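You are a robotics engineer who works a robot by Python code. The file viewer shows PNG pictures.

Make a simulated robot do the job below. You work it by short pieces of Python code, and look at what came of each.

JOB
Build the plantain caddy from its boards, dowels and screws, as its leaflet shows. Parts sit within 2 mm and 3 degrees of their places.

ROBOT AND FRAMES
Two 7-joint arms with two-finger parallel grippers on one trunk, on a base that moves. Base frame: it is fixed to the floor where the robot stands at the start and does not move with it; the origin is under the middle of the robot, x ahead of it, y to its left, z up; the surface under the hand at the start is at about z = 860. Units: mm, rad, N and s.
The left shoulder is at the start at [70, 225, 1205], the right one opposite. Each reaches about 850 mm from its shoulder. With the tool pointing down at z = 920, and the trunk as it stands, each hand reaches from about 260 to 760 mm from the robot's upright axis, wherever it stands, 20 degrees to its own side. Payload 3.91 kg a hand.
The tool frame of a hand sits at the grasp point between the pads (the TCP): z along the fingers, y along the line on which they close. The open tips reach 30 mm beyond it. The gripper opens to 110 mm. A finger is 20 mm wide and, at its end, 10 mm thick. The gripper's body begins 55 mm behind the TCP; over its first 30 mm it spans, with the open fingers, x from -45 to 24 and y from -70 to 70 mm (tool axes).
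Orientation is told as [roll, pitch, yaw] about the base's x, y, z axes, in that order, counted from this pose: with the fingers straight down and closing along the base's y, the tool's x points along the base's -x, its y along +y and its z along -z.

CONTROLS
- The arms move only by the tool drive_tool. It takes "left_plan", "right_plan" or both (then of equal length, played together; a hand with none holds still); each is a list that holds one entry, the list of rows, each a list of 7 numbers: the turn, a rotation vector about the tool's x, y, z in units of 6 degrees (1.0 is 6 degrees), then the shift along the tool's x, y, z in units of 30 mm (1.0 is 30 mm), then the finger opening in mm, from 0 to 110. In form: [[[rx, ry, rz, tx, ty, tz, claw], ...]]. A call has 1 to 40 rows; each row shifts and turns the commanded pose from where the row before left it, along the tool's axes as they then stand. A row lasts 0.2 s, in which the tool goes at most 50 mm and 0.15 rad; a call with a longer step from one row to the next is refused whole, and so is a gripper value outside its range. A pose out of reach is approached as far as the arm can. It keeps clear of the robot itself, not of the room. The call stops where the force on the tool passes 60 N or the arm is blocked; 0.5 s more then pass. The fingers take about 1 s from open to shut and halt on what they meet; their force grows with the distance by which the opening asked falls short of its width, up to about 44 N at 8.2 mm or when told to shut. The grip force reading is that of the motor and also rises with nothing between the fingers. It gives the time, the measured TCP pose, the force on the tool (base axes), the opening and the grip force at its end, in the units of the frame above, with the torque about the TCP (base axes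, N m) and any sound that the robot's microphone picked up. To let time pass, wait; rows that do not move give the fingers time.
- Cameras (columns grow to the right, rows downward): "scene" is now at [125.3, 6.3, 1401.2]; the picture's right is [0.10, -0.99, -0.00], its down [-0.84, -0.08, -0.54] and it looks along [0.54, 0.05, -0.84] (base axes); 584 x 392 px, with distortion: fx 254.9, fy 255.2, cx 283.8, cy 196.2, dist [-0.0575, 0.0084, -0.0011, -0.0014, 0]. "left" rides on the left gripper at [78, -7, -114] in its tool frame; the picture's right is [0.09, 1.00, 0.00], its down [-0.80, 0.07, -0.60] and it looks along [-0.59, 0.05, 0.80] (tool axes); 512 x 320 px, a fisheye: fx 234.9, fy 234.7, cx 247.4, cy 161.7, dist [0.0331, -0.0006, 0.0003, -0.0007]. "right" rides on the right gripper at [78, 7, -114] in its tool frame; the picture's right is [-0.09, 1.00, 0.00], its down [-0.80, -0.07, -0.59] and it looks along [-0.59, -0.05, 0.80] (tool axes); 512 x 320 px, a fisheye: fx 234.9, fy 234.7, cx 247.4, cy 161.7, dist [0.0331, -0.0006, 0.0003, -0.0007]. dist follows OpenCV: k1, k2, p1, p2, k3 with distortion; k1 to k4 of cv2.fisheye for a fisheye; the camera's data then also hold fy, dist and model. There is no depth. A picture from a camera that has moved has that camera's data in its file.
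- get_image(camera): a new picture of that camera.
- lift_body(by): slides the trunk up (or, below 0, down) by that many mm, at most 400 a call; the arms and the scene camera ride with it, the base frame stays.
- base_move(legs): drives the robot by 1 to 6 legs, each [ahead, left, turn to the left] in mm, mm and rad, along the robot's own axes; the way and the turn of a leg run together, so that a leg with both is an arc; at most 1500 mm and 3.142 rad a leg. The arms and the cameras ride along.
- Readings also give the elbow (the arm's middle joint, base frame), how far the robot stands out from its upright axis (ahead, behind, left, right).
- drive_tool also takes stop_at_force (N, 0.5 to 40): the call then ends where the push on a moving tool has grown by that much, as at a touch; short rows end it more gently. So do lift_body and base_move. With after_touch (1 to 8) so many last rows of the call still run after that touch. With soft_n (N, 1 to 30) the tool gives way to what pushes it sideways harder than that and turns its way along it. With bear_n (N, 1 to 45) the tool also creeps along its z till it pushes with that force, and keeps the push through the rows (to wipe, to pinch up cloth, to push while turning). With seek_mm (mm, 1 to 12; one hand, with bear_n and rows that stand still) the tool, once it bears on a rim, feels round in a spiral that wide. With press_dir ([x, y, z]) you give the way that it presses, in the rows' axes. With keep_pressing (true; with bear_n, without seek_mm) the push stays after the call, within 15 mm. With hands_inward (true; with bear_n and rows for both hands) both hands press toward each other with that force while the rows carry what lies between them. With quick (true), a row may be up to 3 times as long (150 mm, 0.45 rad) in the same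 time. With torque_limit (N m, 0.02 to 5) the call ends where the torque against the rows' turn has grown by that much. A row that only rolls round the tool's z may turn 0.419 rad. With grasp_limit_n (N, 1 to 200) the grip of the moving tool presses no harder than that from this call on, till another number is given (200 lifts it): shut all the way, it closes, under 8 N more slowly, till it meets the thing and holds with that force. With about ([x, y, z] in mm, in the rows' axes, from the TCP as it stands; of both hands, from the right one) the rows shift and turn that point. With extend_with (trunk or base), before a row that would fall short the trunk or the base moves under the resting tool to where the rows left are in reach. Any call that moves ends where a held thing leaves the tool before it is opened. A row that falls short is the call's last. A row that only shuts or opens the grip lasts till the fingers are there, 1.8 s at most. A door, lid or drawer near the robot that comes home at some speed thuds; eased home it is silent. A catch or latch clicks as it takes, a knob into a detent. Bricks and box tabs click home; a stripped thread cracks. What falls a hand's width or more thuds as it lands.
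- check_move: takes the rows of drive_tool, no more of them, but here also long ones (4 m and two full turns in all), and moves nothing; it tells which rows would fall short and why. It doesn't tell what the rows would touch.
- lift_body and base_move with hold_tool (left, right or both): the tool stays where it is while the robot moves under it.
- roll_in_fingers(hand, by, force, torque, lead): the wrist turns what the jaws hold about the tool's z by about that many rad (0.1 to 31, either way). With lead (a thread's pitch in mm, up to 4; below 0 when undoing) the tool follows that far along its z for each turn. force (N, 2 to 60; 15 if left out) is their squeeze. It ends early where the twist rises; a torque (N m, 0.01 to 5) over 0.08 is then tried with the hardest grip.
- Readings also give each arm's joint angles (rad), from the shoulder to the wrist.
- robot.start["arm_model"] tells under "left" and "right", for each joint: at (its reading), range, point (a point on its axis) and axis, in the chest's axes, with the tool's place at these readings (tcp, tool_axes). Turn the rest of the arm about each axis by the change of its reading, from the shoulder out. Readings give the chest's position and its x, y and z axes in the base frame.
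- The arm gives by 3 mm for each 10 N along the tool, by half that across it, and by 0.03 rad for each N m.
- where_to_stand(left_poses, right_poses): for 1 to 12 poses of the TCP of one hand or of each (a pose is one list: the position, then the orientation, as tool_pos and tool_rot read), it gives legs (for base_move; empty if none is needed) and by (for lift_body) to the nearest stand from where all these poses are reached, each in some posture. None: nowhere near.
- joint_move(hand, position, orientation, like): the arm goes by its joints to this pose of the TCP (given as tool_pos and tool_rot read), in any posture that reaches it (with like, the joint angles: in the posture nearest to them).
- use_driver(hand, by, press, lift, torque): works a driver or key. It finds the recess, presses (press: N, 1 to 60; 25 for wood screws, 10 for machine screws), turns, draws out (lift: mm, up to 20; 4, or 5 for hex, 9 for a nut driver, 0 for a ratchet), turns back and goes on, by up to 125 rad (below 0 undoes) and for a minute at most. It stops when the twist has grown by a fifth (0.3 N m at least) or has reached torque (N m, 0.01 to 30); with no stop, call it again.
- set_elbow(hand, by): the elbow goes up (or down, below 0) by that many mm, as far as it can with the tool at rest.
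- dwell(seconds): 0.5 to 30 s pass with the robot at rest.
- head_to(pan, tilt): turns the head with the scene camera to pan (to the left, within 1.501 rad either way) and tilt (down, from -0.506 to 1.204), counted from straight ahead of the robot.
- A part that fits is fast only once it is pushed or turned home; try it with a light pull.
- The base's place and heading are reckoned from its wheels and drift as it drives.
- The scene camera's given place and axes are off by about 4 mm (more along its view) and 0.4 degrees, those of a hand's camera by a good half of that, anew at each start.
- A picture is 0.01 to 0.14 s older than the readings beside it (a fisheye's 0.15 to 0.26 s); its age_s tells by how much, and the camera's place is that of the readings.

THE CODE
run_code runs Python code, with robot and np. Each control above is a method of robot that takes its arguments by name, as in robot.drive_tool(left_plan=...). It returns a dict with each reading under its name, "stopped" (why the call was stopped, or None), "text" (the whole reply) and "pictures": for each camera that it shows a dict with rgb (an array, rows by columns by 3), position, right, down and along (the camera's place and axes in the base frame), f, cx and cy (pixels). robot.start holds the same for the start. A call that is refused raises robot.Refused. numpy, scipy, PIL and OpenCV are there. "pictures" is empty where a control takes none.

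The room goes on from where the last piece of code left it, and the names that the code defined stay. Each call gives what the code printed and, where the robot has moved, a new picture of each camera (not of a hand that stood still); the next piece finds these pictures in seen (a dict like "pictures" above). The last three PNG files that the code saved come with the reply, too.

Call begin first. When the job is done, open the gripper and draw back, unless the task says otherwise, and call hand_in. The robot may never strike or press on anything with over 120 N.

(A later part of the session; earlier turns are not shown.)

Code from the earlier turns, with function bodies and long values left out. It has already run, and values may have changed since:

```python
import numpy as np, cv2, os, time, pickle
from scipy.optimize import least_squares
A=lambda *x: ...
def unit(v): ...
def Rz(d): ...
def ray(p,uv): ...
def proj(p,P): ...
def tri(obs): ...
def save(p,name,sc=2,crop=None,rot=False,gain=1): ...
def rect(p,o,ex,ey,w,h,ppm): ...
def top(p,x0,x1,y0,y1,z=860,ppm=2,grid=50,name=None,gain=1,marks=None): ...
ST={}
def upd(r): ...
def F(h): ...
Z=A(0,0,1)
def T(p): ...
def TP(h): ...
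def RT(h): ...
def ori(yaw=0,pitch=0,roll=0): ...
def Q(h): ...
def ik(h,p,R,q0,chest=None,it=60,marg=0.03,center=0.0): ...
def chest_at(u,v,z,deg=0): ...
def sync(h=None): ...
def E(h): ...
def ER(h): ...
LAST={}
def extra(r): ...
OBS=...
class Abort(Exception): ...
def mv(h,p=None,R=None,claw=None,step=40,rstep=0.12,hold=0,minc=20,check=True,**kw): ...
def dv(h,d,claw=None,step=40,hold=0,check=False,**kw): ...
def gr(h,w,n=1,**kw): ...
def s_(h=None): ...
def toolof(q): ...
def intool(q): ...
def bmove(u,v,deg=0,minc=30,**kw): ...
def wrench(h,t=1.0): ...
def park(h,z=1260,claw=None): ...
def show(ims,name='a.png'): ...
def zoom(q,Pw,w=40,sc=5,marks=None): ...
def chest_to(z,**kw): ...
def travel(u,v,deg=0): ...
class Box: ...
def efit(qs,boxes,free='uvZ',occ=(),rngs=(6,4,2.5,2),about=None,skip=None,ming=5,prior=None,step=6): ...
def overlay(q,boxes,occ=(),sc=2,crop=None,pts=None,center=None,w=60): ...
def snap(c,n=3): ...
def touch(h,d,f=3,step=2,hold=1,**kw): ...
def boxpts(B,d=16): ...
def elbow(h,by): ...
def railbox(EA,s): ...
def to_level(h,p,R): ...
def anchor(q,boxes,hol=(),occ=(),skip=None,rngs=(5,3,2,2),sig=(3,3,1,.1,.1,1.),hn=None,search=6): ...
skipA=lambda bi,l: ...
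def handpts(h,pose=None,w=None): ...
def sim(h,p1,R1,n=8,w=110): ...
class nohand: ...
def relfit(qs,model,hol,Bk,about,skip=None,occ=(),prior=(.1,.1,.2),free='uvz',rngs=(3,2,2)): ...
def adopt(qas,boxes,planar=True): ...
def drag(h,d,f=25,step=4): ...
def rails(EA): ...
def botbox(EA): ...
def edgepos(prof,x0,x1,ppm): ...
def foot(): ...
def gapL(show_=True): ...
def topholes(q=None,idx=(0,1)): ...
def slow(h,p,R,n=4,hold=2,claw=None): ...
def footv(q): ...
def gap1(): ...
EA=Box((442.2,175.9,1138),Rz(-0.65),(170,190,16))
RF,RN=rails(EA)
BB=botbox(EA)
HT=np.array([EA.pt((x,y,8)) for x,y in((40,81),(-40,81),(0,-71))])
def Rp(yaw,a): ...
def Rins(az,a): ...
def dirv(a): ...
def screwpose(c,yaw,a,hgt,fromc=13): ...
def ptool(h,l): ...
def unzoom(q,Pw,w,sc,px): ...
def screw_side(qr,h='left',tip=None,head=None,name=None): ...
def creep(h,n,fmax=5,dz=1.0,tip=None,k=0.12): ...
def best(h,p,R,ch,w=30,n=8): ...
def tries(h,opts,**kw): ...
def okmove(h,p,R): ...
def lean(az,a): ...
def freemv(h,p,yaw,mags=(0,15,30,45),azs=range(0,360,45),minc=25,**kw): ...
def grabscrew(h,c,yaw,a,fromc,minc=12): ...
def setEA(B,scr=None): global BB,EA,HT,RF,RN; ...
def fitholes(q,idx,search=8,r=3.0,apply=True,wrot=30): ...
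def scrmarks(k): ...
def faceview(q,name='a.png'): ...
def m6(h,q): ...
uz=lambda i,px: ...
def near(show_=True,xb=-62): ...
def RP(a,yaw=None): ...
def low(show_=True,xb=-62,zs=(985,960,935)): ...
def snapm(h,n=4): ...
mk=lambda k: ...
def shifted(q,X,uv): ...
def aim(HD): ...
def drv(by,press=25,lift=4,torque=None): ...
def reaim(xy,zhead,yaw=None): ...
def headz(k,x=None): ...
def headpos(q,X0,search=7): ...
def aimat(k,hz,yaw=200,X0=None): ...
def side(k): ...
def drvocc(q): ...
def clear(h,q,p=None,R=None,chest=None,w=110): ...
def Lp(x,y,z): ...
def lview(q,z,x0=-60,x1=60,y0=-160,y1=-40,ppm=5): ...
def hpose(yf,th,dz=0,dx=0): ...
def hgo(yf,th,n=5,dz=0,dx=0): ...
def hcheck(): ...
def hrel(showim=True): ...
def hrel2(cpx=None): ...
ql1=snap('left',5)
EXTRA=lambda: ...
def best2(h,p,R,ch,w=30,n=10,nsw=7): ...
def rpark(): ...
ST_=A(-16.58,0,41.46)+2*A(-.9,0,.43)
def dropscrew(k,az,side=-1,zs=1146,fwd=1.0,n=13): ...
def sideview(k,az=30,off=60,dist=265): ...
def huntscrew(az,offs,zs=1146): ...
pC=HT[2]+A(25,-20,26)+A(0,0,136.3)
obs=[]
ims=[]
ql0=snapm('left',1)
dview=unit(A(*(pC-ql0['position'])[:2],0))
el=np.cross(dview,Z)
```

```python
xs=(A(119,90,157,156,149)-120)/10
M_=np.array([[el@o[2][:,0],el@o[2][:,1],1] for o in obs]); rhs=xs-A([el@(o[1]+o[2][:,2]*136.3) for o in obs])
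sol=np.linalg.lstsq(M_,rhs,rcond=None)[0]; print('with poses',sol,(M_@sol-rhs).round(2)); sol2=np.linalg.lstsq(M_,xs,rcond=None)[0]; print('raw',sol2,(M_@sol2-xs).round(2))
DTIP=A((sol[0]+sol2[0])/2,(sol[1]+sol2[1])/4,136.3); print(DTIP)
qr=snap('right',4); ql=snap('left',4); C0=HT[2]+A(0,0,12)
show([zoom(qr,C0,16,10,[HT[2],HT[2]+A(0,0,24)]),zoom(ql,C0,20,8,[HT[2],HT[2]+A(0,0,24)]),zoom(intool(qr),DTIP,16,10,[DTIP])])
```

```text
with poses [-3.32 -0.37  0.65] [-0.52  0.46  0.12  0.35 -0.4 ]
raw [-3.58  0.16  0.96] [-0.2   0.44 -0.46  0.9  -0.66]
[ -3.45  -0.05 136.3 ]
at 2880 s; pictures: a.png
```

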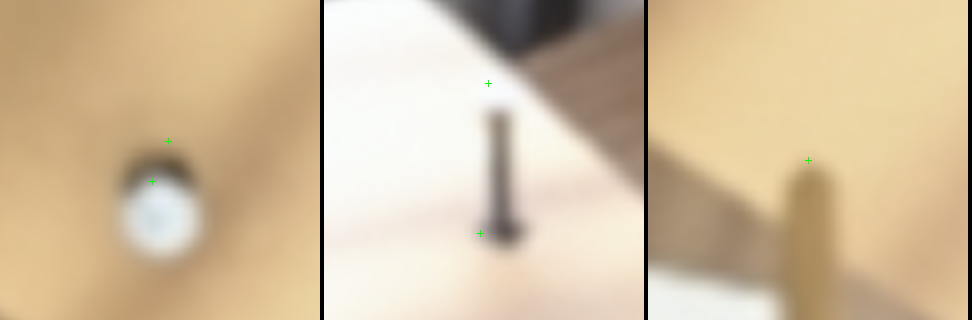

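```python
mv('right',(430,150,1350),ori(110),hold=3,minc=8); qa=drvocc(snap('right',5))
B,=efit([qa,ql],[EA],rngs=(8,5,3,2)); setEA(B); print(EA); ex,ey=EA.R[:,0],EA.R[:,1]; RH1=RP(0)
im0=overlay(qa,[EA],sc=2.5,pts=HT,crop=(100,0,400,150))
mv('left',Lp(-135,-30,1190),Rins(-40,5),claw=46,minc=10); mv('left',Lp(-130,-71,1050),RH1,minc=10); mv('left',Lp(-60,-71,1047),RH1,step=12,hold=4,minc=10); s_('left')
ql=snap('left',5); HN=EXTRA()[0]; show([im0,overlay(ql,[EA,RF,RN,BB,HN],sc=2,crop=(0,0,400,190))])
```

```text
fit shift [-1.34 -3.59  0.  ] turn deg [0.   0.   0.28] n 183 med px 0.19
Box([ 420.5  198.5 1138. ], rot [  0.     0.   -20.29])
L [ 340.7  152.  1047.6] rpy [ 14.7  89.8 174.6] F [-0.1  0.3  1. ] M [ 0.04 -0.02  0.04] w 45.6 g 0.1 q [ 0.59  0.37 -1.93  1.52  1.11 -0.19 -2.44] (22, 'asm/fing')
at 2891 s; pictures: scene, right, left, a.png
```

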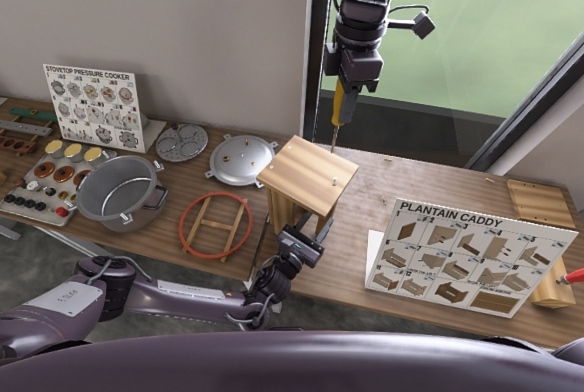

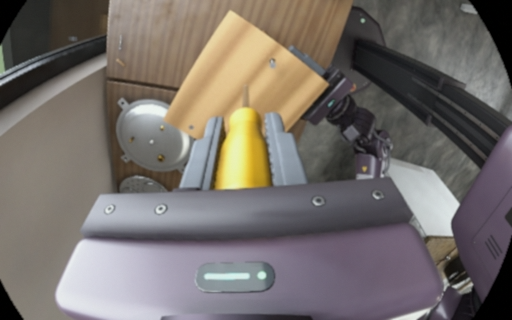

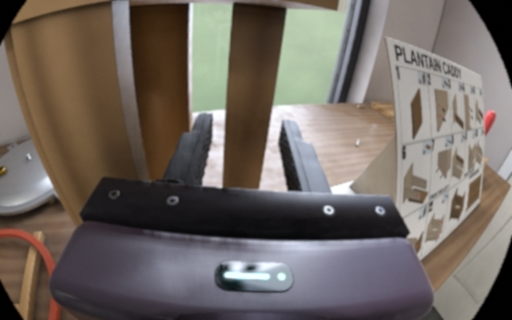

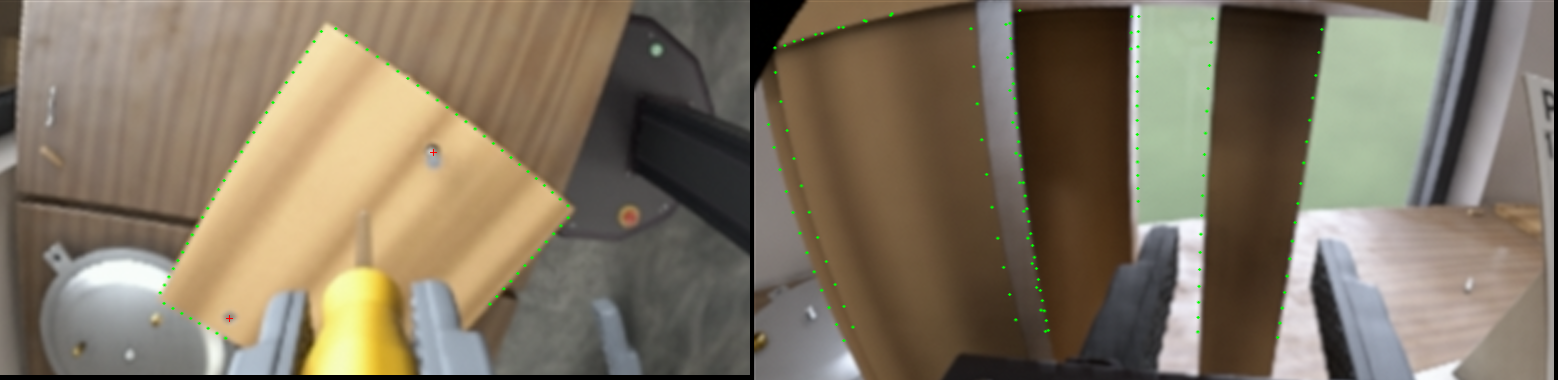

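```python
def hrel3(ql=None,hx=-8):
    ql=snap('left',6) if ql is None else ql; p,R=ql['tool']; cam=(ql['position']-EA.c)@EA.R; B_=[]
    def bearing(x,y,z,hz,win=4):
        im=rect(ql,Lp(x,y+12,z+hz),-ey,-Z,24,2*hz,10); e,g=edgepos(im.mean(0),12-win,12+win,10); return np.arctan2(y+12-e-cam[1],x-cam[0])
    F_=[(-81,-9,1115,8),(-65,-9,1115,8),(65,-9,1110,12)]
    for f in F_: B_.append(bearing(*f,win=4.5))
    g=ql['rgb'][2:5].astype(np.float32).mean(0); u0=int(proj(ql,Lp(-85,-95,1130))[0][0])
    xs=np.arange(u0-14,u0+14,.1); pr=np.stack([np.interp(xs,np.arange(512),g[:,c]) for c in range(3)],1); e,_=edgepos(pr,5,23,10); uc=u0-14+e
    d=ray(ql,(uc,3))[0]@EA.R; F_.append((-85,-95)); B_.append(np.arctan2(d[1],d[0])); print('corner px %.1f'%uc,end=' ')
    res=lambda s:np.r_[A([(np.arctan2(f[1]-cam[1]-s[1],f[0]-cam[0]-s[0])-b-s[2]/57.3)*235 for f,b in zip(F_,B_)])*A(1,1,.7,1),s[2]*1.0]
    s=least_squares(res,np.zeros(3)); x=s.x; print('cam corr',x.round(2),'res',s.fun.round(2)); c2=cam[:2]+x[:2]
    for z in(1115,1085):
        ys=[c2[1]+(hx-c2[0])*np.tan(bearing(hx,y,z,8,5)+x[2]/57.3) for y in(-53,-89)]; print(' z',z,'edges',np.round(ys,1),'mid %.1f w %.1f'%(np.mean(ys),ys[0]-ys[1]),end=';')
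    t=np.r_[c2,0]+Rz(x[2])@((p-ql['position'])@EA.R); print(' tcp',t[:2].round(1)); return t
hrel3(); EAn=EA; EA=Box((419.6,203.2,1138),Rz(-20.57),(170,190,16)); ex,ey=EA.R[:,0],EA.R[:,1]; print('before:'); hrel3(ql1); EA=EAn; ex,ey=EA.R[:,0],EA.R[:,1]
```

```text
corner px 337.7 cam corr [-0.14  2.95 -0.61] res [ 0.07  0.02 -0.4   0.04 -0.61]
 z 1115 edges [-53.8 -88.9] mid -71.3 w 35.1; z 1085 edges [-53.5 -88.7] mid -71.1 w 35.3; tcp [-59.9 -69.2]
before:
corner px 386.5 cam corr [ 0.22  1.31 -0.43] res [ 0.42 -0.47 -0.16  0.06 -0.43]
 z 1115 edges [-53.4 -88.1] mid -70.8 w 34.8; z 1085 edges [-53.4 -88.2] mid -70.8 w 34.8; tcp [-23.4 -70.8]
at 2891 s; pictures: none, as the robot has not moved
```

```python
slow('left',E('left')+ex*20-ey*2.0,RH1,n=6,hold=1); slow('left',E('left')+ex*16,RH1,n=6,hold=3); t=hrel3()
qt=intool(snap('left',4)); im=rect(qt,(40,-30,16),(0,1,0),(-1,0,0),60,20,8); e=[edgepos(im.mean(0),a,b,8)[0]-30 for a,b in((7,17),(43,53))]; print('edges in tool',np.round(e,2))
dy=np.mean(e); slow('left',E('left')+RH1[:,1]*dy,RH1,n=2,hold=3); gr('left',0); print(wrench('left',1)); s_('left'); hrel3()
```

```text
corner px 384.6 cam corr [ 0.3   1.91 -0.73] res [ 0.45 -0.46 -0.35  0.07 -0.73]
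 z 1115 edges [-53.9 -89. ] mid -71.4 w 35.1; z 1085 edges [-53.6 -88.8] mid -71.2 w 35.2; tcp [-23.  -72.1]
edges in tool [-18.98  16.54]
(array([ 0.1 , -1.17,  0.2 ]), array([-0.03,  0.01, -0.04]))
L [ 373.5  140.  1046.7] rpy [-42.6  90.  116.8] F [ 0.1 -1.2  0.2] M [-0.03  0.01 -0.04] w 35.5 g 44.7 q [ 0.61  0.3  -1.88  1.42  1.04 -0.2  -2.39] (0, 'asm/fing')
corner px 388.4 cam corr [ 0.19  2.02 -0.71] res [ 0.44 -0.46 -0.33  0.07 -0.71]
 z 1115 edges [-53.3 -88.4] mid -70.8 w 35.2; z 1085 edges [-53.  -88.3] mid -70.7 w 35.3; tcp [-23.4 -70.5]
at 2898 s; pictures: scene, left
```

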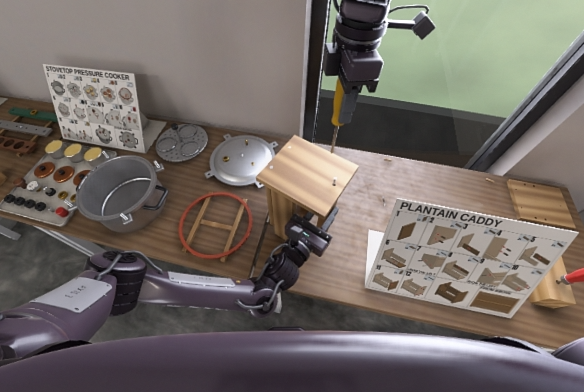

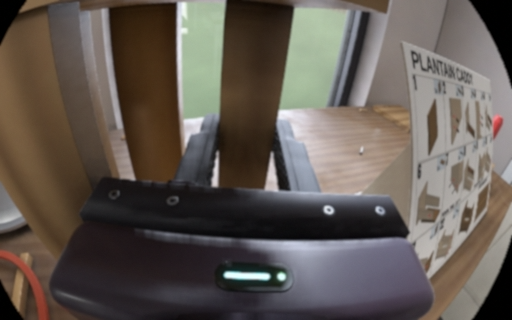

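```python
Hc=E('left')+ER('left')@A(0,0,24); Q_=Rz(1.0); slow('left',Hc+Q_@(E('left')-Hc),Q_@ER('left'),n=2,hold=2)
X1,im1=aimat(2,24,yaw=110); X2,im2=aimat(2,24,yaw=200,X0=X1); show([im1,im2])
```

```text
head [ 398.5  130.9 1170. ] [ 2.7 -0.9  0. ] 0.89
head [ 399.4  128.2 1170. ] [ 0.8 -2.8  0. ] 0.84
at 2908 s; pictures: scene, right, left, a.png
```

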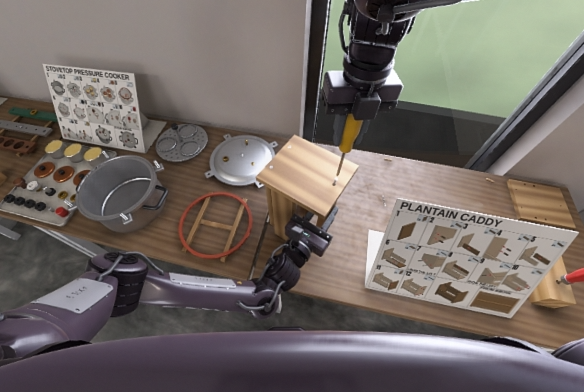

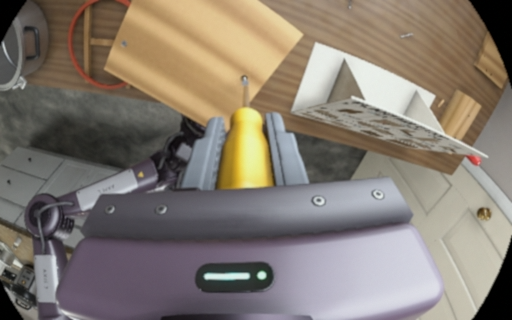

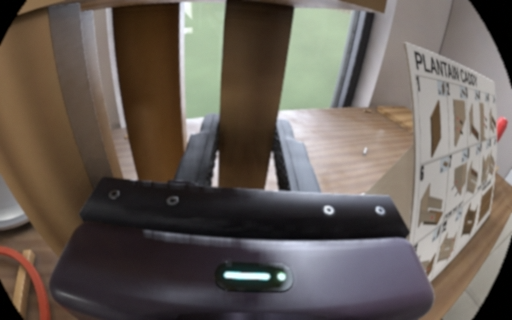

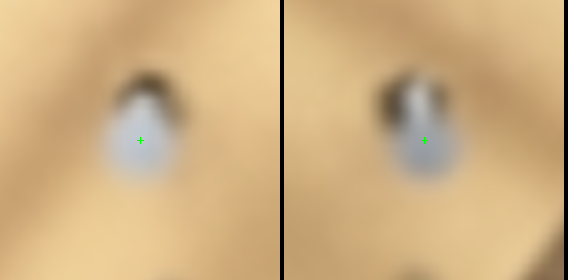

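```python
slow('right',E('right')-ER('right')[:,0]*0.8,ER('right'),n=1,hold=2); r=drv(13); hrel3()
q=snap('right',4); show([zoom(q,HT[2]+A(0,0,10),16,10,[HT[2]])]); save(snap('scene'),'b.png',6,crop=(300,130,380,200))
```

```text
turned: 3.299 | stopped: the bit has slid off the head
tip [ 398.6  124.2 1163.1] lean 1.3
L [ 373.8  140.4 1046.8] rpy [-24.5  89.7 135.9] F [-0.1 -1.5 -0.2] M [ 0.01  0.03 -0.05] w 35.5 g 43.7 q [ 0.61  0.3  -1.87  1.43  1.05 -0.21 -2.4 ] (0, 'asm/fing')
R [ 398.1  125.6 1299.4] rpy [   0.6    1.2 -132.3] F [-0.5 -0.2 -1.1] M [ 0.01 -0.03 -0.03] w 26.4 g 44.1 q [ 2.27  0.49 -2.06  1.81 -1.29  0.53 -0.89] (0, 'asm/driver')
corner px 387.2 cam corr [-0.59  3.21 -0.79] res [ 0.35 -0.33 -0.41  0.07 -0.79]
 z 1115 edges [-52.2 -87.5] mid -69.8 w 35.3; z 1085 edges [-51.9 -87.3] mid -69.6 w 35.5; tcp [-24.2 -69.7]
at 2944 s; pictures: scene, right, left, a.png, b.png
```

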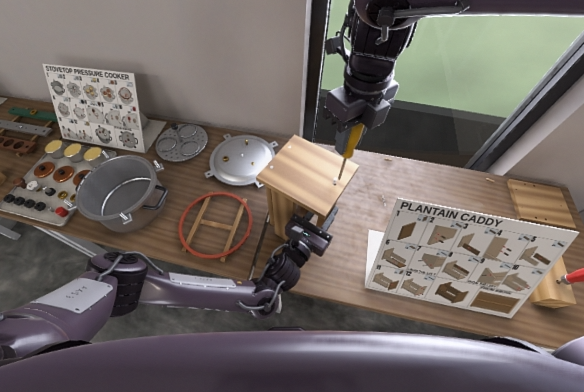

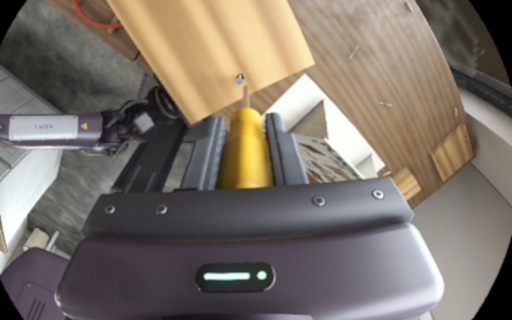

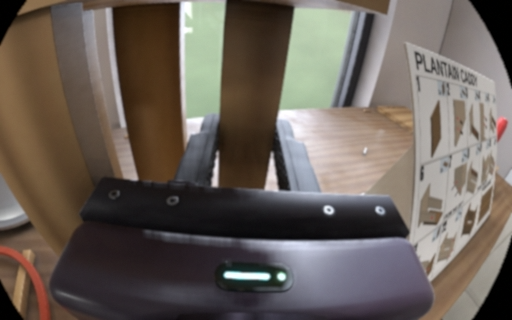

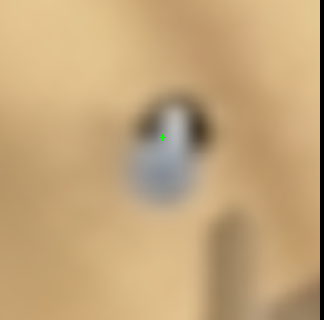

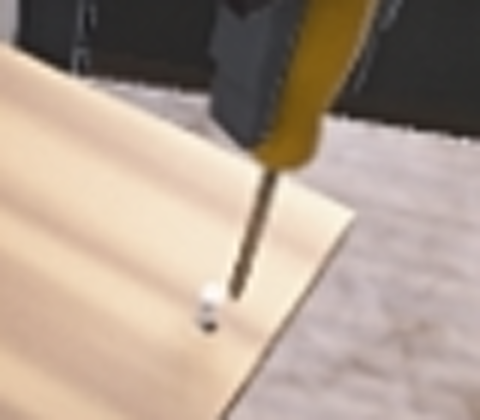

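```python
slow('right',E('right')+A(0,0,20),ER('right'),n=6,hold=1); qq=[]
for yaw in(200,110,20):
    R=ori(yaw); mv('right',HT[2]+A(0,0,36)+R[:,0]*22+R[:,1]*25-R@DTIP,R,rstep=.14,hold=4,minc=5); qq.append(snap('right',5))
C0=HT[2]+A(0,0,12); show([zoom(x,C0,14,12) for x in qq])
```

```text
at 2954 s; pictures: scene, right, left, a.png
```

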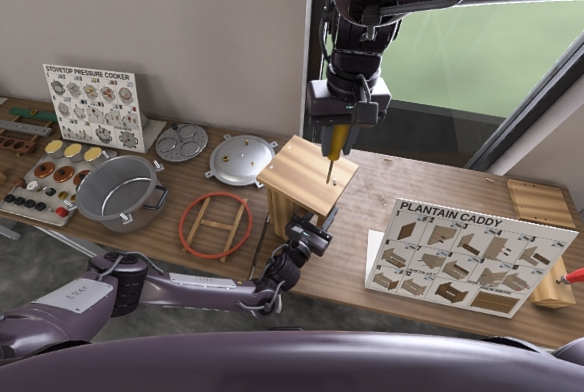

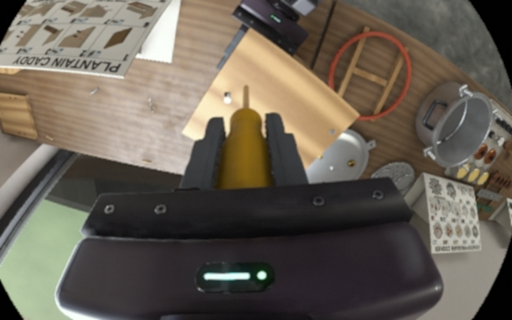

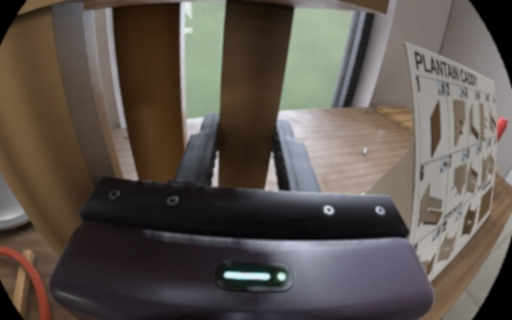

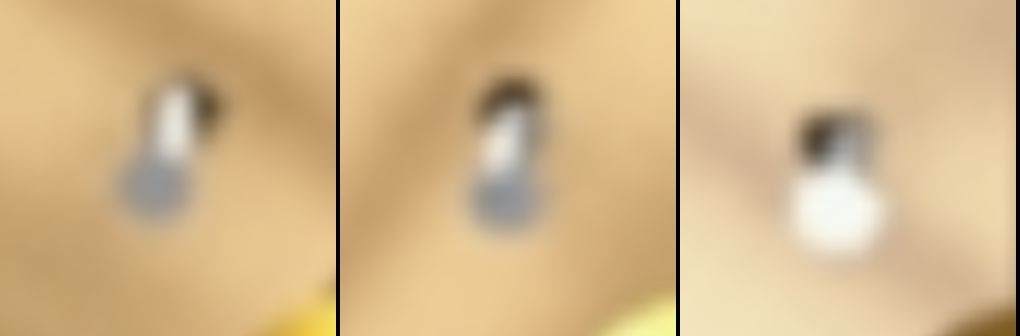

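```python
pk=[((187,108),(154,188)),((511-340,107),(506-340,203)),((833-680,143),(837-680,213))]; ob=[]
for x,(b,h_) in zip(qq,pk):
    o,d=shifted(x,HT[2],unzoom(x,C0,14,12,b)); ob.append((o,unzoom(x,C0,14,12,h_))); print('hole off',d)
X,e=tri(ob); print('head-hole',(X-HT[2]).round(1),'local',((X-HT[2])@EA.R).round(1),e)
```

```text
hole off [ 2.5 -0.6  0. ]
hole off [ 1.1 -2.2  0. ]
hole off [ 2.2 -2.   0. ]
head-hole [-1.3  1.8 22. ] local [-1.8  1.3 22. ] [0.25, 0.27, 0.08]
at 2954 s; pictures: none, as the robot has not moved
```

```python
setEA(EA.moved((1.9,-1.6,0))); slow('left',E('left')+ex*0.8-ey*1.1,ER('left'),n=2,hold=2); hrel3()
def aimat(k,hz,yaw=200,X0=None,bias=0.0):
    R=ori(yaw); X0=HT[k]+A(0,0,hz) if X0 is None else A(X0)
    if ptool('right',DTIP)[2]<X0[2]+9: slow('right',E('right')+A(0,0,X0[2]+10-ptool('right',DTIP)[2]),ER('right'),n=3,hold=1)
    mv('right',X0+A(0,0,10)-R[:,0]*12-R@DTIP,R,step=15,rstep=.14,hold=4,minc=-5); q=snap('right',4); X,sc=headpos(q,X0); X=X-R[:,0]*(0.8 if hz>9 else 0); print('head',X.round(1),(X-X0).round(1),round(sc,2))
    if sc<.35: raise Abort('head not seen')
    d=X+A(0,0,5)-(q['tool'][0]+q['tool'][1]@DTIP); slow('right',E('right')+d,R,n=4,hold=3); return X,zoom(q,X,14,10,[X])
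X,im=aimat(2,22,yaw=200); r=drv(60); hrel3(); q=snap('right',4); show([im,zoom(q,HT[2]+A(0,0,10),14,10,[HT[2]])])
```

```text
corner px 377.5 cam corr [ 0.38  0.54 -0.3 ] res [ 0.15 -0.15 -0.15  0.03 -0.3 ]
 z 1115 edges [-53.  -88.7] mid -70.9 w 35.7; z 1085 edges [-52.7 -88.6] mid -70.6 w 35.9; tcp [-25.7 -70.8]
Traceback (most recent call last):
  File "code249", line 8, in <module>
    X,im=aimat(2,22,yaw=200); r=drv(60); hrel3(); q=snap('right',4); show([im,zoom(q,HT[2]+A(0,0,10),14,10,[HT[2]])])
         ~~~~~^^^^^^^^^^^^^^
  File "code249", line 5, in aimat
    mv('right',X0+A(0,0,10)-R[:,0]*12-R@DTIP,R,step=15,rstep=.14,hold=4,minc=-5); q=snap('right',4); X,sc=headpos(q,X0); X=X-R[:,0]*(0.8 if hz>9 else 0); print('head',X.round(1),(X-X0).round(1),round(sc,2))
    ~~^^^^^^^^^^^^^^^^^^^^^^^^^^^^^^^^^^^^^^^^^^^^^^^^^^^^^^^^^^^^^^^^^^^^^^^^^^
Abort: reach: right hand would fall short: row 3, 4, 5, 6, 7, 8, 9, 10, 11, 12, 13, 14, 15, 16, 17, 18, 19, 20, 21, 22, 23 (row 3: joint 5, 7 at its end (1 is at the shoulder); short by 2.0 mm and 0.14 rad; another posture of the arm reaches the last pose; with extend_with the robot looks for a place from which the rows are in reach)
at 2955 s; pictures: scene
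```

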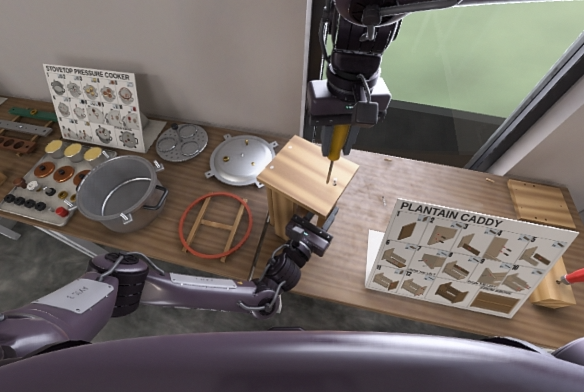

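```python
X,im=aimat(2,22,yaw=170); r=drv(60); hrel3(); q=snap('right',4); show([im,zoom(q,HT[2]+A(0,0,10),14,10,[HT[2]])])
```

```text
head [ 396.9  129.8 1168. ] [-0.9 -0.5  0. ] 0.81
turned: 8.919
tip [ 394.9  129.5 1167.1] lean 1.7
L [ 374.1  138.3 1047.4] rpy [-45.4  89.7 115. ] F [-1.2  0.2  0. ] M [ 0.   -0.07 -0.02] w 35.5 g 43.3 q [ 0.6   0.29 -1.87  1.42  1.05 -0.21 -2.4 ] (0, 'asm/fing')
R [ 395.9  128.8 1303.4] rpy [ 0.5  1.6 39.1] F [-0.1 -0.4 -1.1] M [-0.04  0.02  0.02] w 26.4 g 44.3 q [ 2.13  0.5  -1.88  1.73 -1.48  0.5   2.32] (1, 'asm/driver')
corner px 379.6 cam corr [ 0.44  2.15 -0.49] res [ 0.12 -0.08 -0.28  0.04 -0.49]
 z 1115 edges [-53.1 -88.7] mid -70.9 w 35.6; z 1085 edges [-52.8 -88.5] mid -70.7 w 35.8; tcp [-25.2 -70.7]
at 3011 s; pictures: scene, right, left, a.png
```

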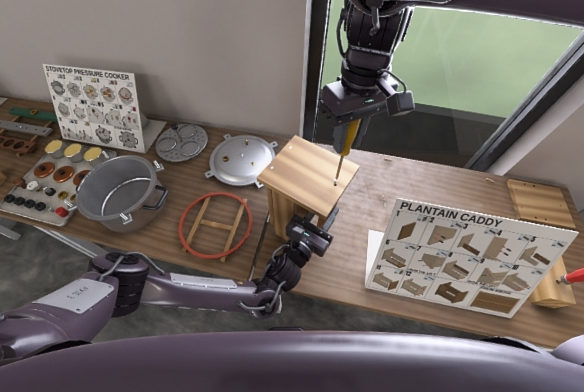

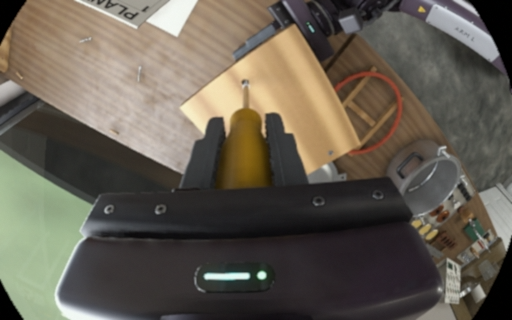

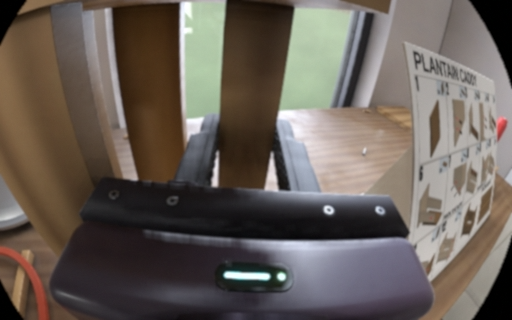

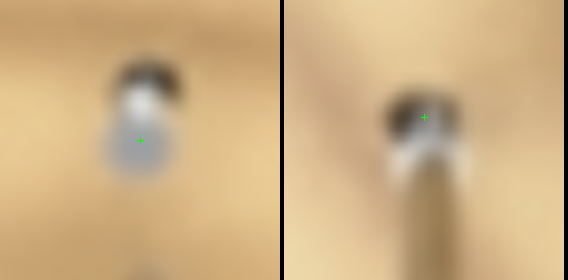

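```python
def drv(by,press=25,lift=4,torque=None):
    kw={} if torque is None else dict(torque=torque)
    r=upd(robot.use_driver(hand='right',by=by,press=press,lift=lift,**kw)); sync('right'); LAST['r']=r
    print(extra(r),'| tip',(TP('right')+RT('right')@DTIP).round(1),'lean %.1f'%np.degrees(np.arccos(-RT('right')[2,2])),'w',ST['right_gripper_width'],'| L',TP('left').round(1),T(F('left')).round(1),T(ST['left_moment'])); return r
pl=TP('left')
for i in range(4):
    r=drv(60); hrel3()
    if r['stopped'] or np.linalg.norm(TP('left')-pl)>3.5 or (TP('right')+RT('right')@DTIP)[2]<1153: break
q=snap('right',4); show([zoom(q,HT[2]+A(0,0,4),14,10,[HT[2]])])
```

```text
turned: 12.706 | tip [ 393.5  126.7 1163. ] lean 1.5 w 26.4 | L [ 374.   137.9 1047.6] [-1.1 -1.8 -0.1] [ 0.11 -0.04 -0.05]
corner px 370.9 cam corr [-1.56  0.89 -0.23] res [-0.19  0.28 -0.2  -0.   -0.23]
 z 1115 edges [-54.  -90.1] mid -72.1 w 36.1; z 1085 edges [-53.6 -89.9] mid -71.7 w 36.3; tcp [-27.2 -71.7]
turned: 12.723 | tip [ 394.2  125.9 1160.2] lean 1.6 w 26.4 | L [ 373.2  137.4 1047.1] [-0.9 -1.6  0.2] [ 0.12 -0.   -0.05]
corner px 368.3 cam corr [-2.37  0.64 -0.11] res [-0.25  0.33 -0.14 -0.01 -0.11]
 z 1115 edges [-54.4 -90.6] mid -72.5 w 36.2; z 1085 edges [-54.  -90.3] mid -72.2 w 36.4; tcp [-27.5 -72.1]
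turned: 15.882 | tip [ 393.9  125.8 1155.5] lean 1.6 w 26.4 | L [ 373.2  137.4 1046.9] [-0.4 -1.2  0.6] [ 0.12 -0.01 -0.05]
corner px 365.4 cam corr [-2.27 -0.56  0.2 ] res [-0.35  0.42  0.03 -0.04  0.2 ]
 z 1115 edges [-55.  -91.2] mid -73.1 w 36.1; z 1085 edges [-54.5 -90.9] mid -72.7 w 36.3; tcp [-27.4 -72.7]
turned: 12.723 | tip [ 394.4  126.8 1151.4] lean 1.6 w 26.4 | L [ 373.1  137.8 1046.8] [-0.9 -1.   0.2] [ 0.13  0.03 -0.04]
corner px 370.5 cam corr [-0.23 -0.3   0.12] res [-0.1   0.11  0.05 -0.01  0.12]
 z 1115 edges [-54.8 -90.5] mid -72.7 w 35.7; z 1085 edges [-54.3 -90.2] mid -72.2 w 35.8; tcp [-25.5 -72.3]
at 3204 s; pictures: scene, right, left, a.png
```

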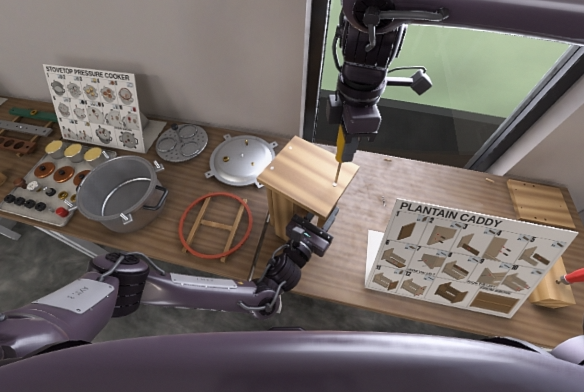

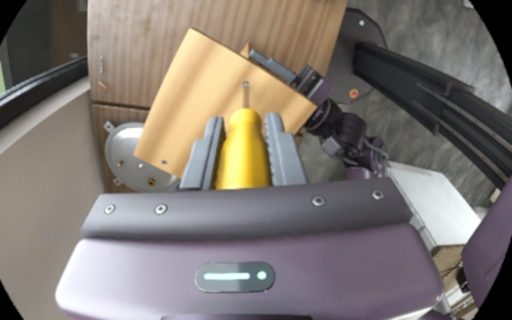

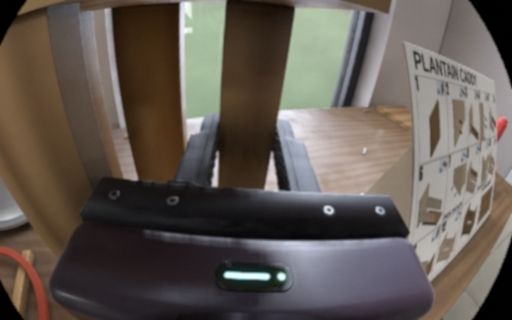

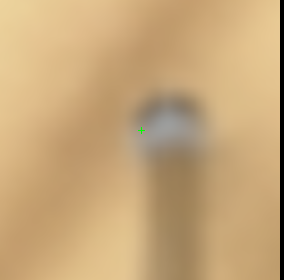

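```python
slow('left',E('left')+ey*1.1,ER('left'),n=2,hold=2); hrel3(); R=RT('left'); print('tool turn',np.degrees(np.arctan2(R[:,2]@ey,R[:,2]@ex)).round(2))
for i in range(2):
    r=drv(30); hrel3(); R=RT('left'); print('tool turn',np.degrees(np.arctan2(R[:,2]@ey,R[:,2]@ex)).round(2))
    if r['stopped']: break
slow('right',E('right')+A(0,0,8),ER('right'),n=4,hold=1); dv('right',(0,0,20),step=7,hold=2)
q=snap('right',4); show([zoom(q,HT[2],14,10,[HT[2]])])
```

```text
corner px 377.5 cam corr [ 0.32  0.21 -0.13] res [ 0.09 -0.1  -0.06  0.01 -0.13]
 z 1115 edges [-54.  -89.4] mid -71.7 w 35.4; z 1085 edges [-53.5 -89. ] mid -71.3 w 35.5; tcp [-24.3 -71.2]
tool turn 0.62
turned: 12.706 | tip [ 394.8  126.6 1147.8] lean 1.9 w 26.4 | L [ 374.1  138.7 1046.3] [-1.  -1.9 -0.1] [ 0.02  0.1  -0.02]
corner px 374.5 cam corr [-0.17 -0.26 -0.27] res [ 0.06 -0.04 -0.15  0.02 -0.27]
 z 1115 edges [-54.7 -90.2] mid -72.4 w 35.6; z 1085 edges [-54.2 -90. ] mid -72.1 w 35.7; tcp [-25.  -72.2]
tool turn 0.73
turned: 1.309 | stopped: the twist has grown | tip [ 398.   132.6 1140.9] lean 2.8 w 26.4 | L [ 375.   139.2 1046.1] [ 0.7 -0.6 -0.3] [-0.05  0.15 -0.22]
corner px 384.5 cam corr [ 0.78  1.43 -0.79] res [ 0.19 -0.13 -0.45  0.06 -0.79]
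 z 1115 edges [-53.8 -89.1] mid -71.4 w 35.3; z 1085 edges [-53.4 -88.8] mid -71.1 w 35.4; tcp [-23.9 -71. ]
tool turn 0.28
at 3261 s; pictures: scene, right, left, a.png
```

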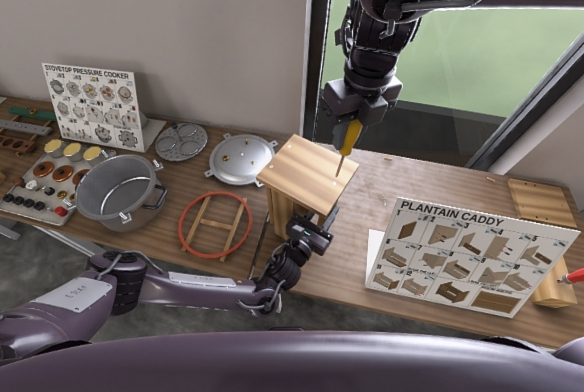

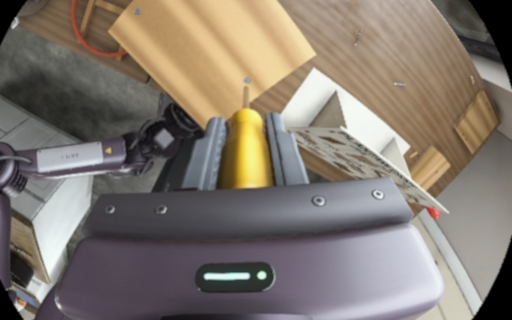

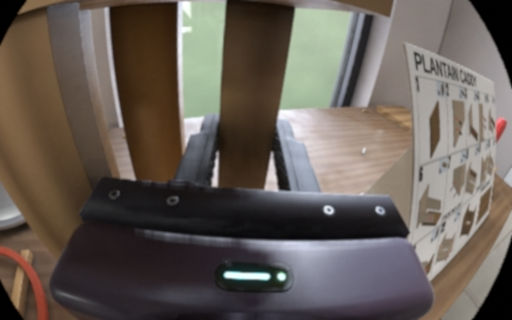

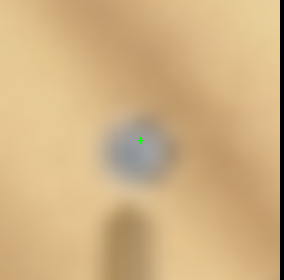

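```python
SC=[]; setEA(EA); gr('left',46,4); slow('left',E('left')-ex*30,ER('left'),n=6,hold=3); hrel3()
mv('left',Lp(-130,-71,1050),RH1,minc=5); mv('left',Lp(-138,-20,1200),Rins(-40,5),minc=8)
mv('left',(300,300,1240),Rins(-45,35),claw=40); elbow('left',100); mv('left',(280,380,1280),ori(-170)); park('left',1350)
mv('right',(400,100,1360),ori(140),minc=10); rpark(); travel(-20,-335); s_()
qq=[]
for p,yaw in(((470,-470,1290),170),((440,-610,1290),100),((400,-500,1300),20)):
    mv('right',p,ori(yaw),hold=3); qq.append(snap('right',4))
show([top(x,300,600,-640,-400,z=864,ppm=2) for x in qq]); show([top(x,300,600,-640,-400,z=930,ppm=2) for x in qq],'b.png')
```

```text
corner px 342.6 cam corr [ 1.05  4.45 -1.14] res [ 0.2  -0.06 -0.71  0.08 -1.14]
 z 1115 edges [-52.7 -87.7] mid -70.2 w 35.0; z 1085 edges [-52.4 -87.6] mid -70.0 w 35.2; tcp [-54.2 -69.3]
elbow [ -33.  641. 1516.] [ 2.25  1.1  -2.55  2.38 -0.16 -0.08 -1.57] left hand out of reach, approached as far as the arm can: ro
base [-88.79 117.59  -0.45] None
base [-95.01 -21.54  -0.45] None
base [ -19.43 -347.62   -0.22] None
L [ 415.  -119.4 1350.6] rpy [ 15.1  -0.1 -90.2] F [ 0.9 -0.   0. ] M [ 0.   -0.02  0.02] w 40.4 g 0.0 q [ 2.6   0.95 -2.14  2.18 -1.39  0.39  1.14] (182, 'leaf/fing')
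R [ 434.2 -563.  1364.8] rpy [ -5.8   5.  129.6] F [-0.1 -0.5 -0.5] M [ 0.04 -0.01  0.  ] w 26.4 g 43.9 q [ 2.65  0.72 -2.27  2.   -1.3   0.6   0.41] (125, 'wall/upper')
at 3299 s; pictures: scene, right, left, a.png, b.png
```

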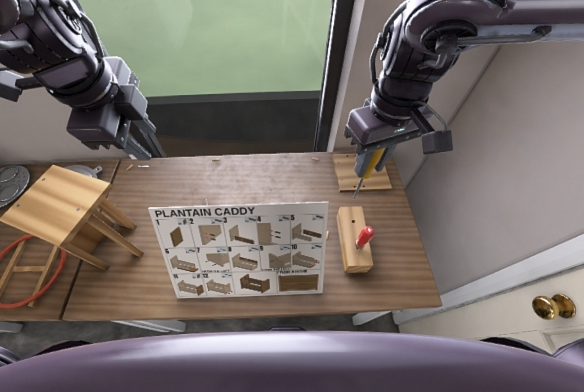

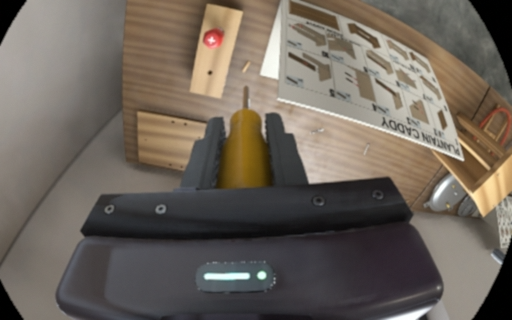

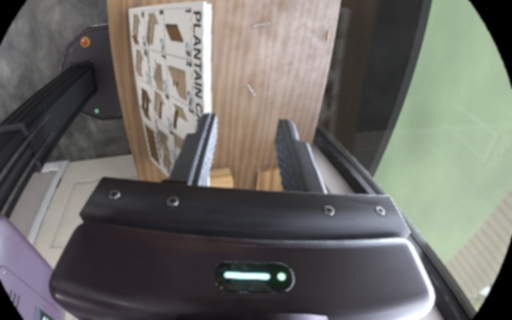

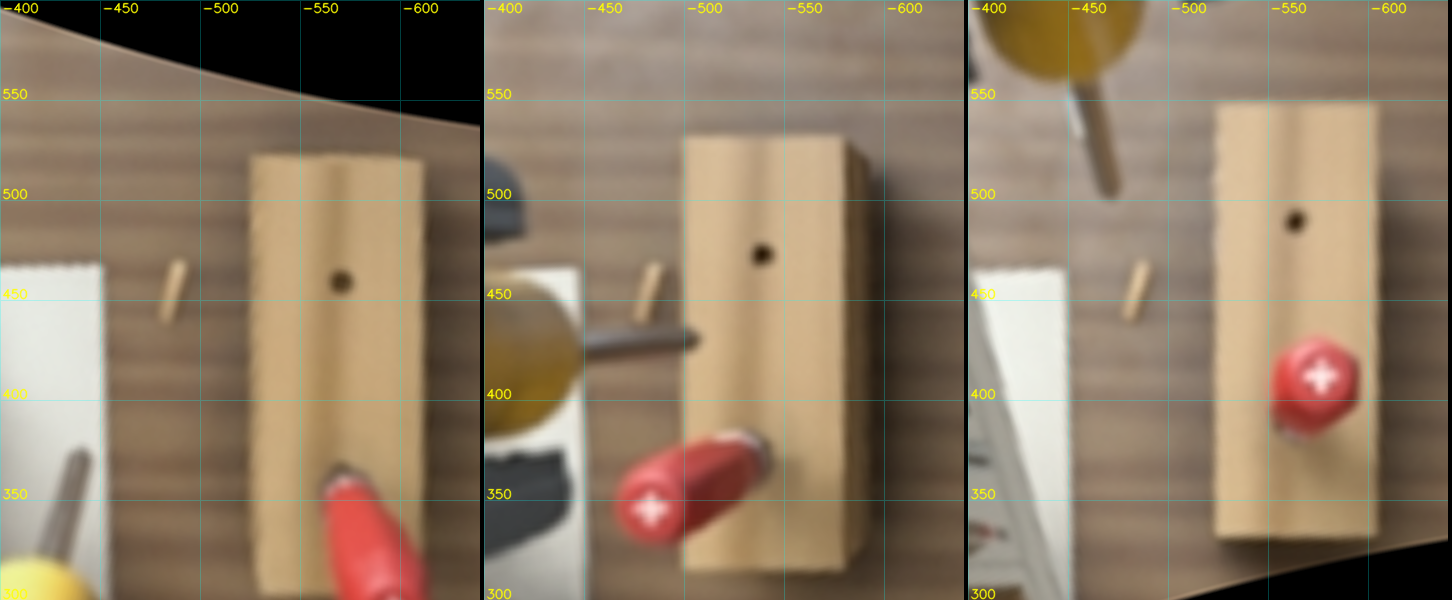

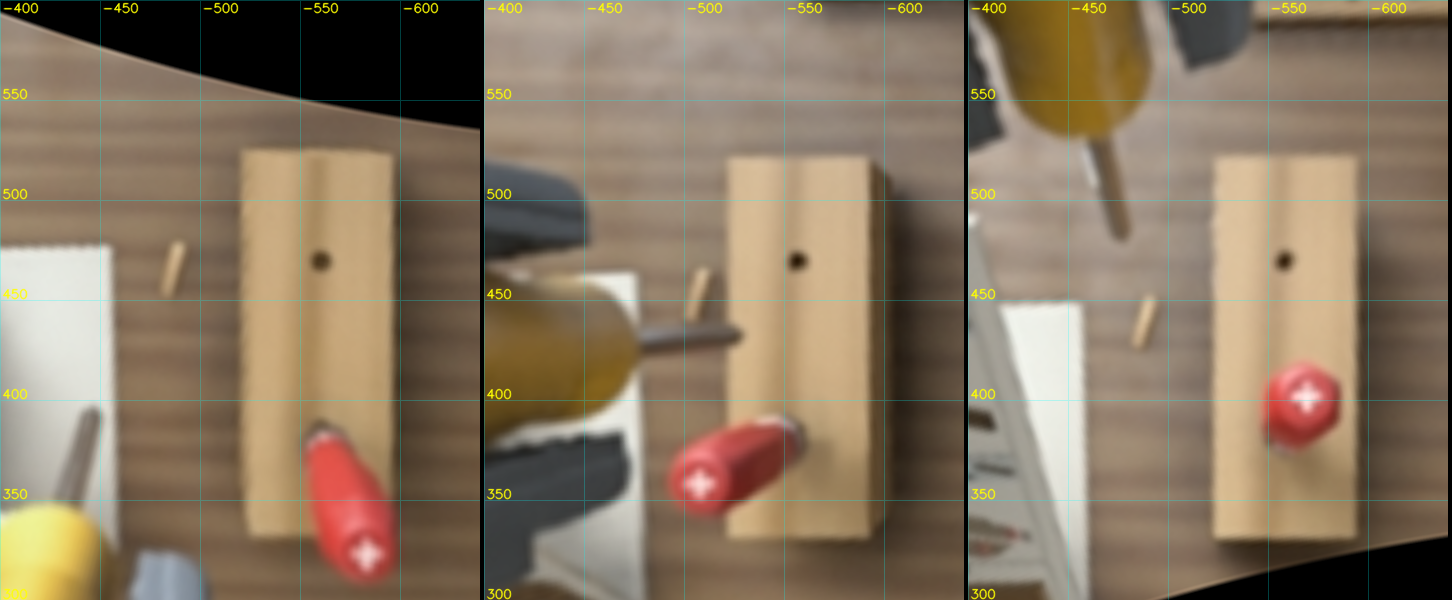

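```python
LEAF0=globals().get('LEAF0',OBS['leaf'].copy()); X,e=tri([(qq[2],(279.5,101.5)),(qq[0],proj(qq[0],A(419,-450,1130))[0])]); 
show([zoom(x,A(419,-450,1130),25,6,[A(419,-450,1130)]) for x in qq])
def setcorner(du,dv_,yellow):
    OBS['leaf']=LEAF0+A(14+du,4+dv_,0); o=A(du,dv_,0)
    cyl=lambda u,v:np.array([(u+15*np.cos(a),v+15*np.sin(a),z) for a in np.arange(8)*np.pi/4 for z in np.arange(930,1066,15)])+o
    OBS['drv']=np.vstack([boxpts(Box(A(427,-558,895)+o,np.eye(3),(192,72,70)),12),cyl(380,-558)]+([cyl(470,-558)] if yellow else []))
setcorner(0,0,False)
for b in[(90,-400,1340,-20),(60,-330,1340,-25),(100,-430,1300,-10),(100,-380,1280,-30)]:
    for a in(0,12,22):
        p,R=screwpose((454,-485),-194,a,0,8); print(b,a,best2('left',p,R,chest_at(*b),w=20),clear('right',Q('right'),chest=chest_at(*b)))
```

```text
(90, -400, 1340, -20) 0 [(0.31, (9, 'drv/fing'), [1.3, 0.3, -1.9, 1.7, -1.2, -0.3, -0.1])] (34, 'wall/upper')
(90, -400, 1340, -20) 12 [(0.31, (6, 'drv/fing'), [1.4, 0.3, -2.0, 1.6, -1.2, 0.0, -0.2])] (34, 'wall/upper')
(90, -400, 1340, -20) 22 [(0.29, (3, 'drv/fing'), [1.4, 0.2, -2.0, 1.4, -1.2, 0.3, -0.3])] (34, 'wall/upper')
(60, -330, 1340, -25) 0 [(0.31, (9, 'drv/fing'), [1.4, 0.2, -1.9, 1.5, -1.2, -0.2, -0.1])] (64, 'drv/driver')
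(60, -330, 1340, -25) 12 [(0.3, (6, 'drv/fing'), [1.4, 0.2, -2.0, 1.3, -1.2, 0.1, -0.2])] (64, 'drv/driver')
(60, -330, 1340, -25) 22 [(0.28, (3, 'drv/fing'), [1.4, 0.1, -2.0, 1.1, -1.2, 0.4, -0.3])] (64, 'drv/driver')
(100, -430, 1300, -10) 0 [(0.31, (9, 'drv/fing'), [1.5, 0.2, -2.0, 1.8, -1.2, -0.2, -0.1])] (28, 'wall/upper')
(100, -430, 1300, -10) 12 [(0.31, (6, 'drv/fing'), [1.5, 0.2, -2.0, 1.6, -1.2, 0.1, -0.2])] (28, 'wall/upper')
(100, -430, 1300, -10) 22 [(0.29, (3, 'drv/fing'), [1.5, 0.1, -2.1, 1.5, -1.2, 0.4, -0.3])] (28, 'wall/upper')
(100, -380, 1280, -30) 0 [(0.3, (9, 'drv/fing'), [1.5, 0.5, -2.0, 2.0, -1.2, -0.2, 0.2])] (43, 'wall/upper')
(100, -380, 1280, -30) 12 [(0.31, (6, 'drv/fing'), [1.5, 0.5, -2.0, 1.8, -1.2, 0.1, 0.0])] (43, 'wall/upper')
(100, -380, 1280, -30) 22 [(0.31, (3, 'drv/fing'), [1.5, 0.5, -2.0, 1.7, -1.2, 0.3, -0.1])] (43, 'wall/upper')
at 3299 s; pictures: a.png
```

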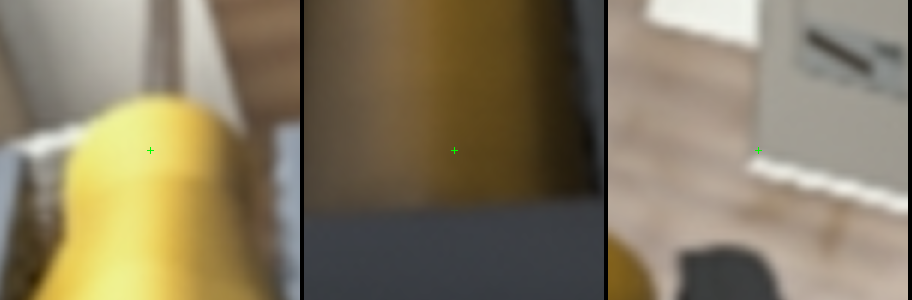

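```python
D_=OBS.pop('drv')
for b in[(60,-330,1340,-25),(80,-350,1380,-25),(90,-350,1420,-30)]:
    for a in(8,16,24):
        p,R=screwpose((454,-485),-194,a,0,8); q,e=ik('left',p,R,A(1.5,.2,-2.1,1.4,-1.15,.2,-.2),chest_at(*b),it=60,center=.5); print(b,a,round(e,1),q.round(1),clear('left',q,chest=chest_at(*b),w=20))
OBS['drv']=D_
```

```text
(60, -330, 1340, -25) 8 0.0 [ 1.4  0.2 -1.9  1.4 -1.2  0.  -0.2] (34, 'leaf/fore')
(60, -330, 1340, -25) 16 0.0 [ 1.4  0.2 -2.   1.3 -1.2  0.2 -0.3] (53, 'leaf/fore')
(60, -330, 1340, -25) 24 0.0 [ 1.4  0.1 -2.1  1.1 -1.2  0.5 -0.4] (65, 'leaf/fore')
(80, -350, 1380, -25) 8 0.0 [ 1.2  0.3 -1.9  1.4 -1.1 -0.1 -0.2] (41, 'leaf/wrist')
(80, -350, 1380, -25) 16 0.0 [ 1.3  0.2 -1.9  1.3 -1.2  0.1 -0.3] (63, 'leaf/fore')
(80, -350, 1380, -25) 24 0.0 [ 1.3  0.1 -2.   1.1 -1.2  0.3 -0.4] (77, 'leaf/fore')
(90, -350, 1420, -30) 8 0.0 [ 1.1  0.4 -1.8  1.4 -1.1 -0.2 -0.3] (44, 'leaf/wrist')
(90, -350, 1420, -30) 16 0.0 [ 1.1  0.3 -1.9  1.3 -1.1 -0.  -0.3] (71, 'leaf/fore')
(90, -350, 1420, -30) 24 0.0 [ 1.2  0.2 -1.9  1.1 -1.2  0.2 -0.4] (84, 'leaf/body')
at 3299 s; pictures: none, as the robot has not moved
```

```python
mv('right',(420,-540,1340),ori(110)); rpark(); bmove(80,-345,0); bmove(80,-345,-25); s_()
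mv('left',(560,-440,1260),ori(-170)); chest_to(1380); mv('left',(540,-490,1120),Rp(-194,14),claw=40,hold=3); s_()
q=snap('left',4); show([top(q,380,620,-640,-400,z=864,ppm=2.5),top(q,380,620,-640,-400,z=930,ppm=2.5)])
```

```text
base [  83.66 -343.46   -0.45] None
base [  84.27 -345.79  -24.45] None
L [ 568.4 -311.6 1349.6] rpy [  15.1   -0.2 -114.4] F [ 0.6 -0.4 -0.1] M [0.02 0.   0.04] w 40.4 g 0.0 q [ 2.6   0.95 -2.14  2.18 -1.4   0.39  1.14] (191, 'wall/body')
R [ 401.1 -721.2 1364.3] rpy [ -6.4   5.1 105. ] F [ 0.4  0.4 -0.3] M [ 0.01 -0.03  0.01] w 26.4 g 43.7 q [ 2.68  0.73 -2.29  2.02 -1.27  0.6   0.44] (89, 'wall/upper')
L [ 539.4 -491.4 1118.4] rpy [ -0.3 -14.1 165.8] F [0.2 0.  0.5] M [-0.03 -0.02  0.01] w 40.4 g 0.1 q [ 2.04  0.19 -2.26  1.54 -1.01  0.71 -0.07] (106, 'leaf/body')
R [ 400.  -724.  1306.5] rpy [ -6.3   5.  105.1] F [-0.4  1.5 -0.3] M [-0.02 -0.01  0.01] w 26.4 g 44.4 q [ 2.68  0.73 -2.29  2.03 -1.27  0.6   0.44] (86, 'wall/upper')
at 3314 s; pictures: scene, right, left, a.png
```

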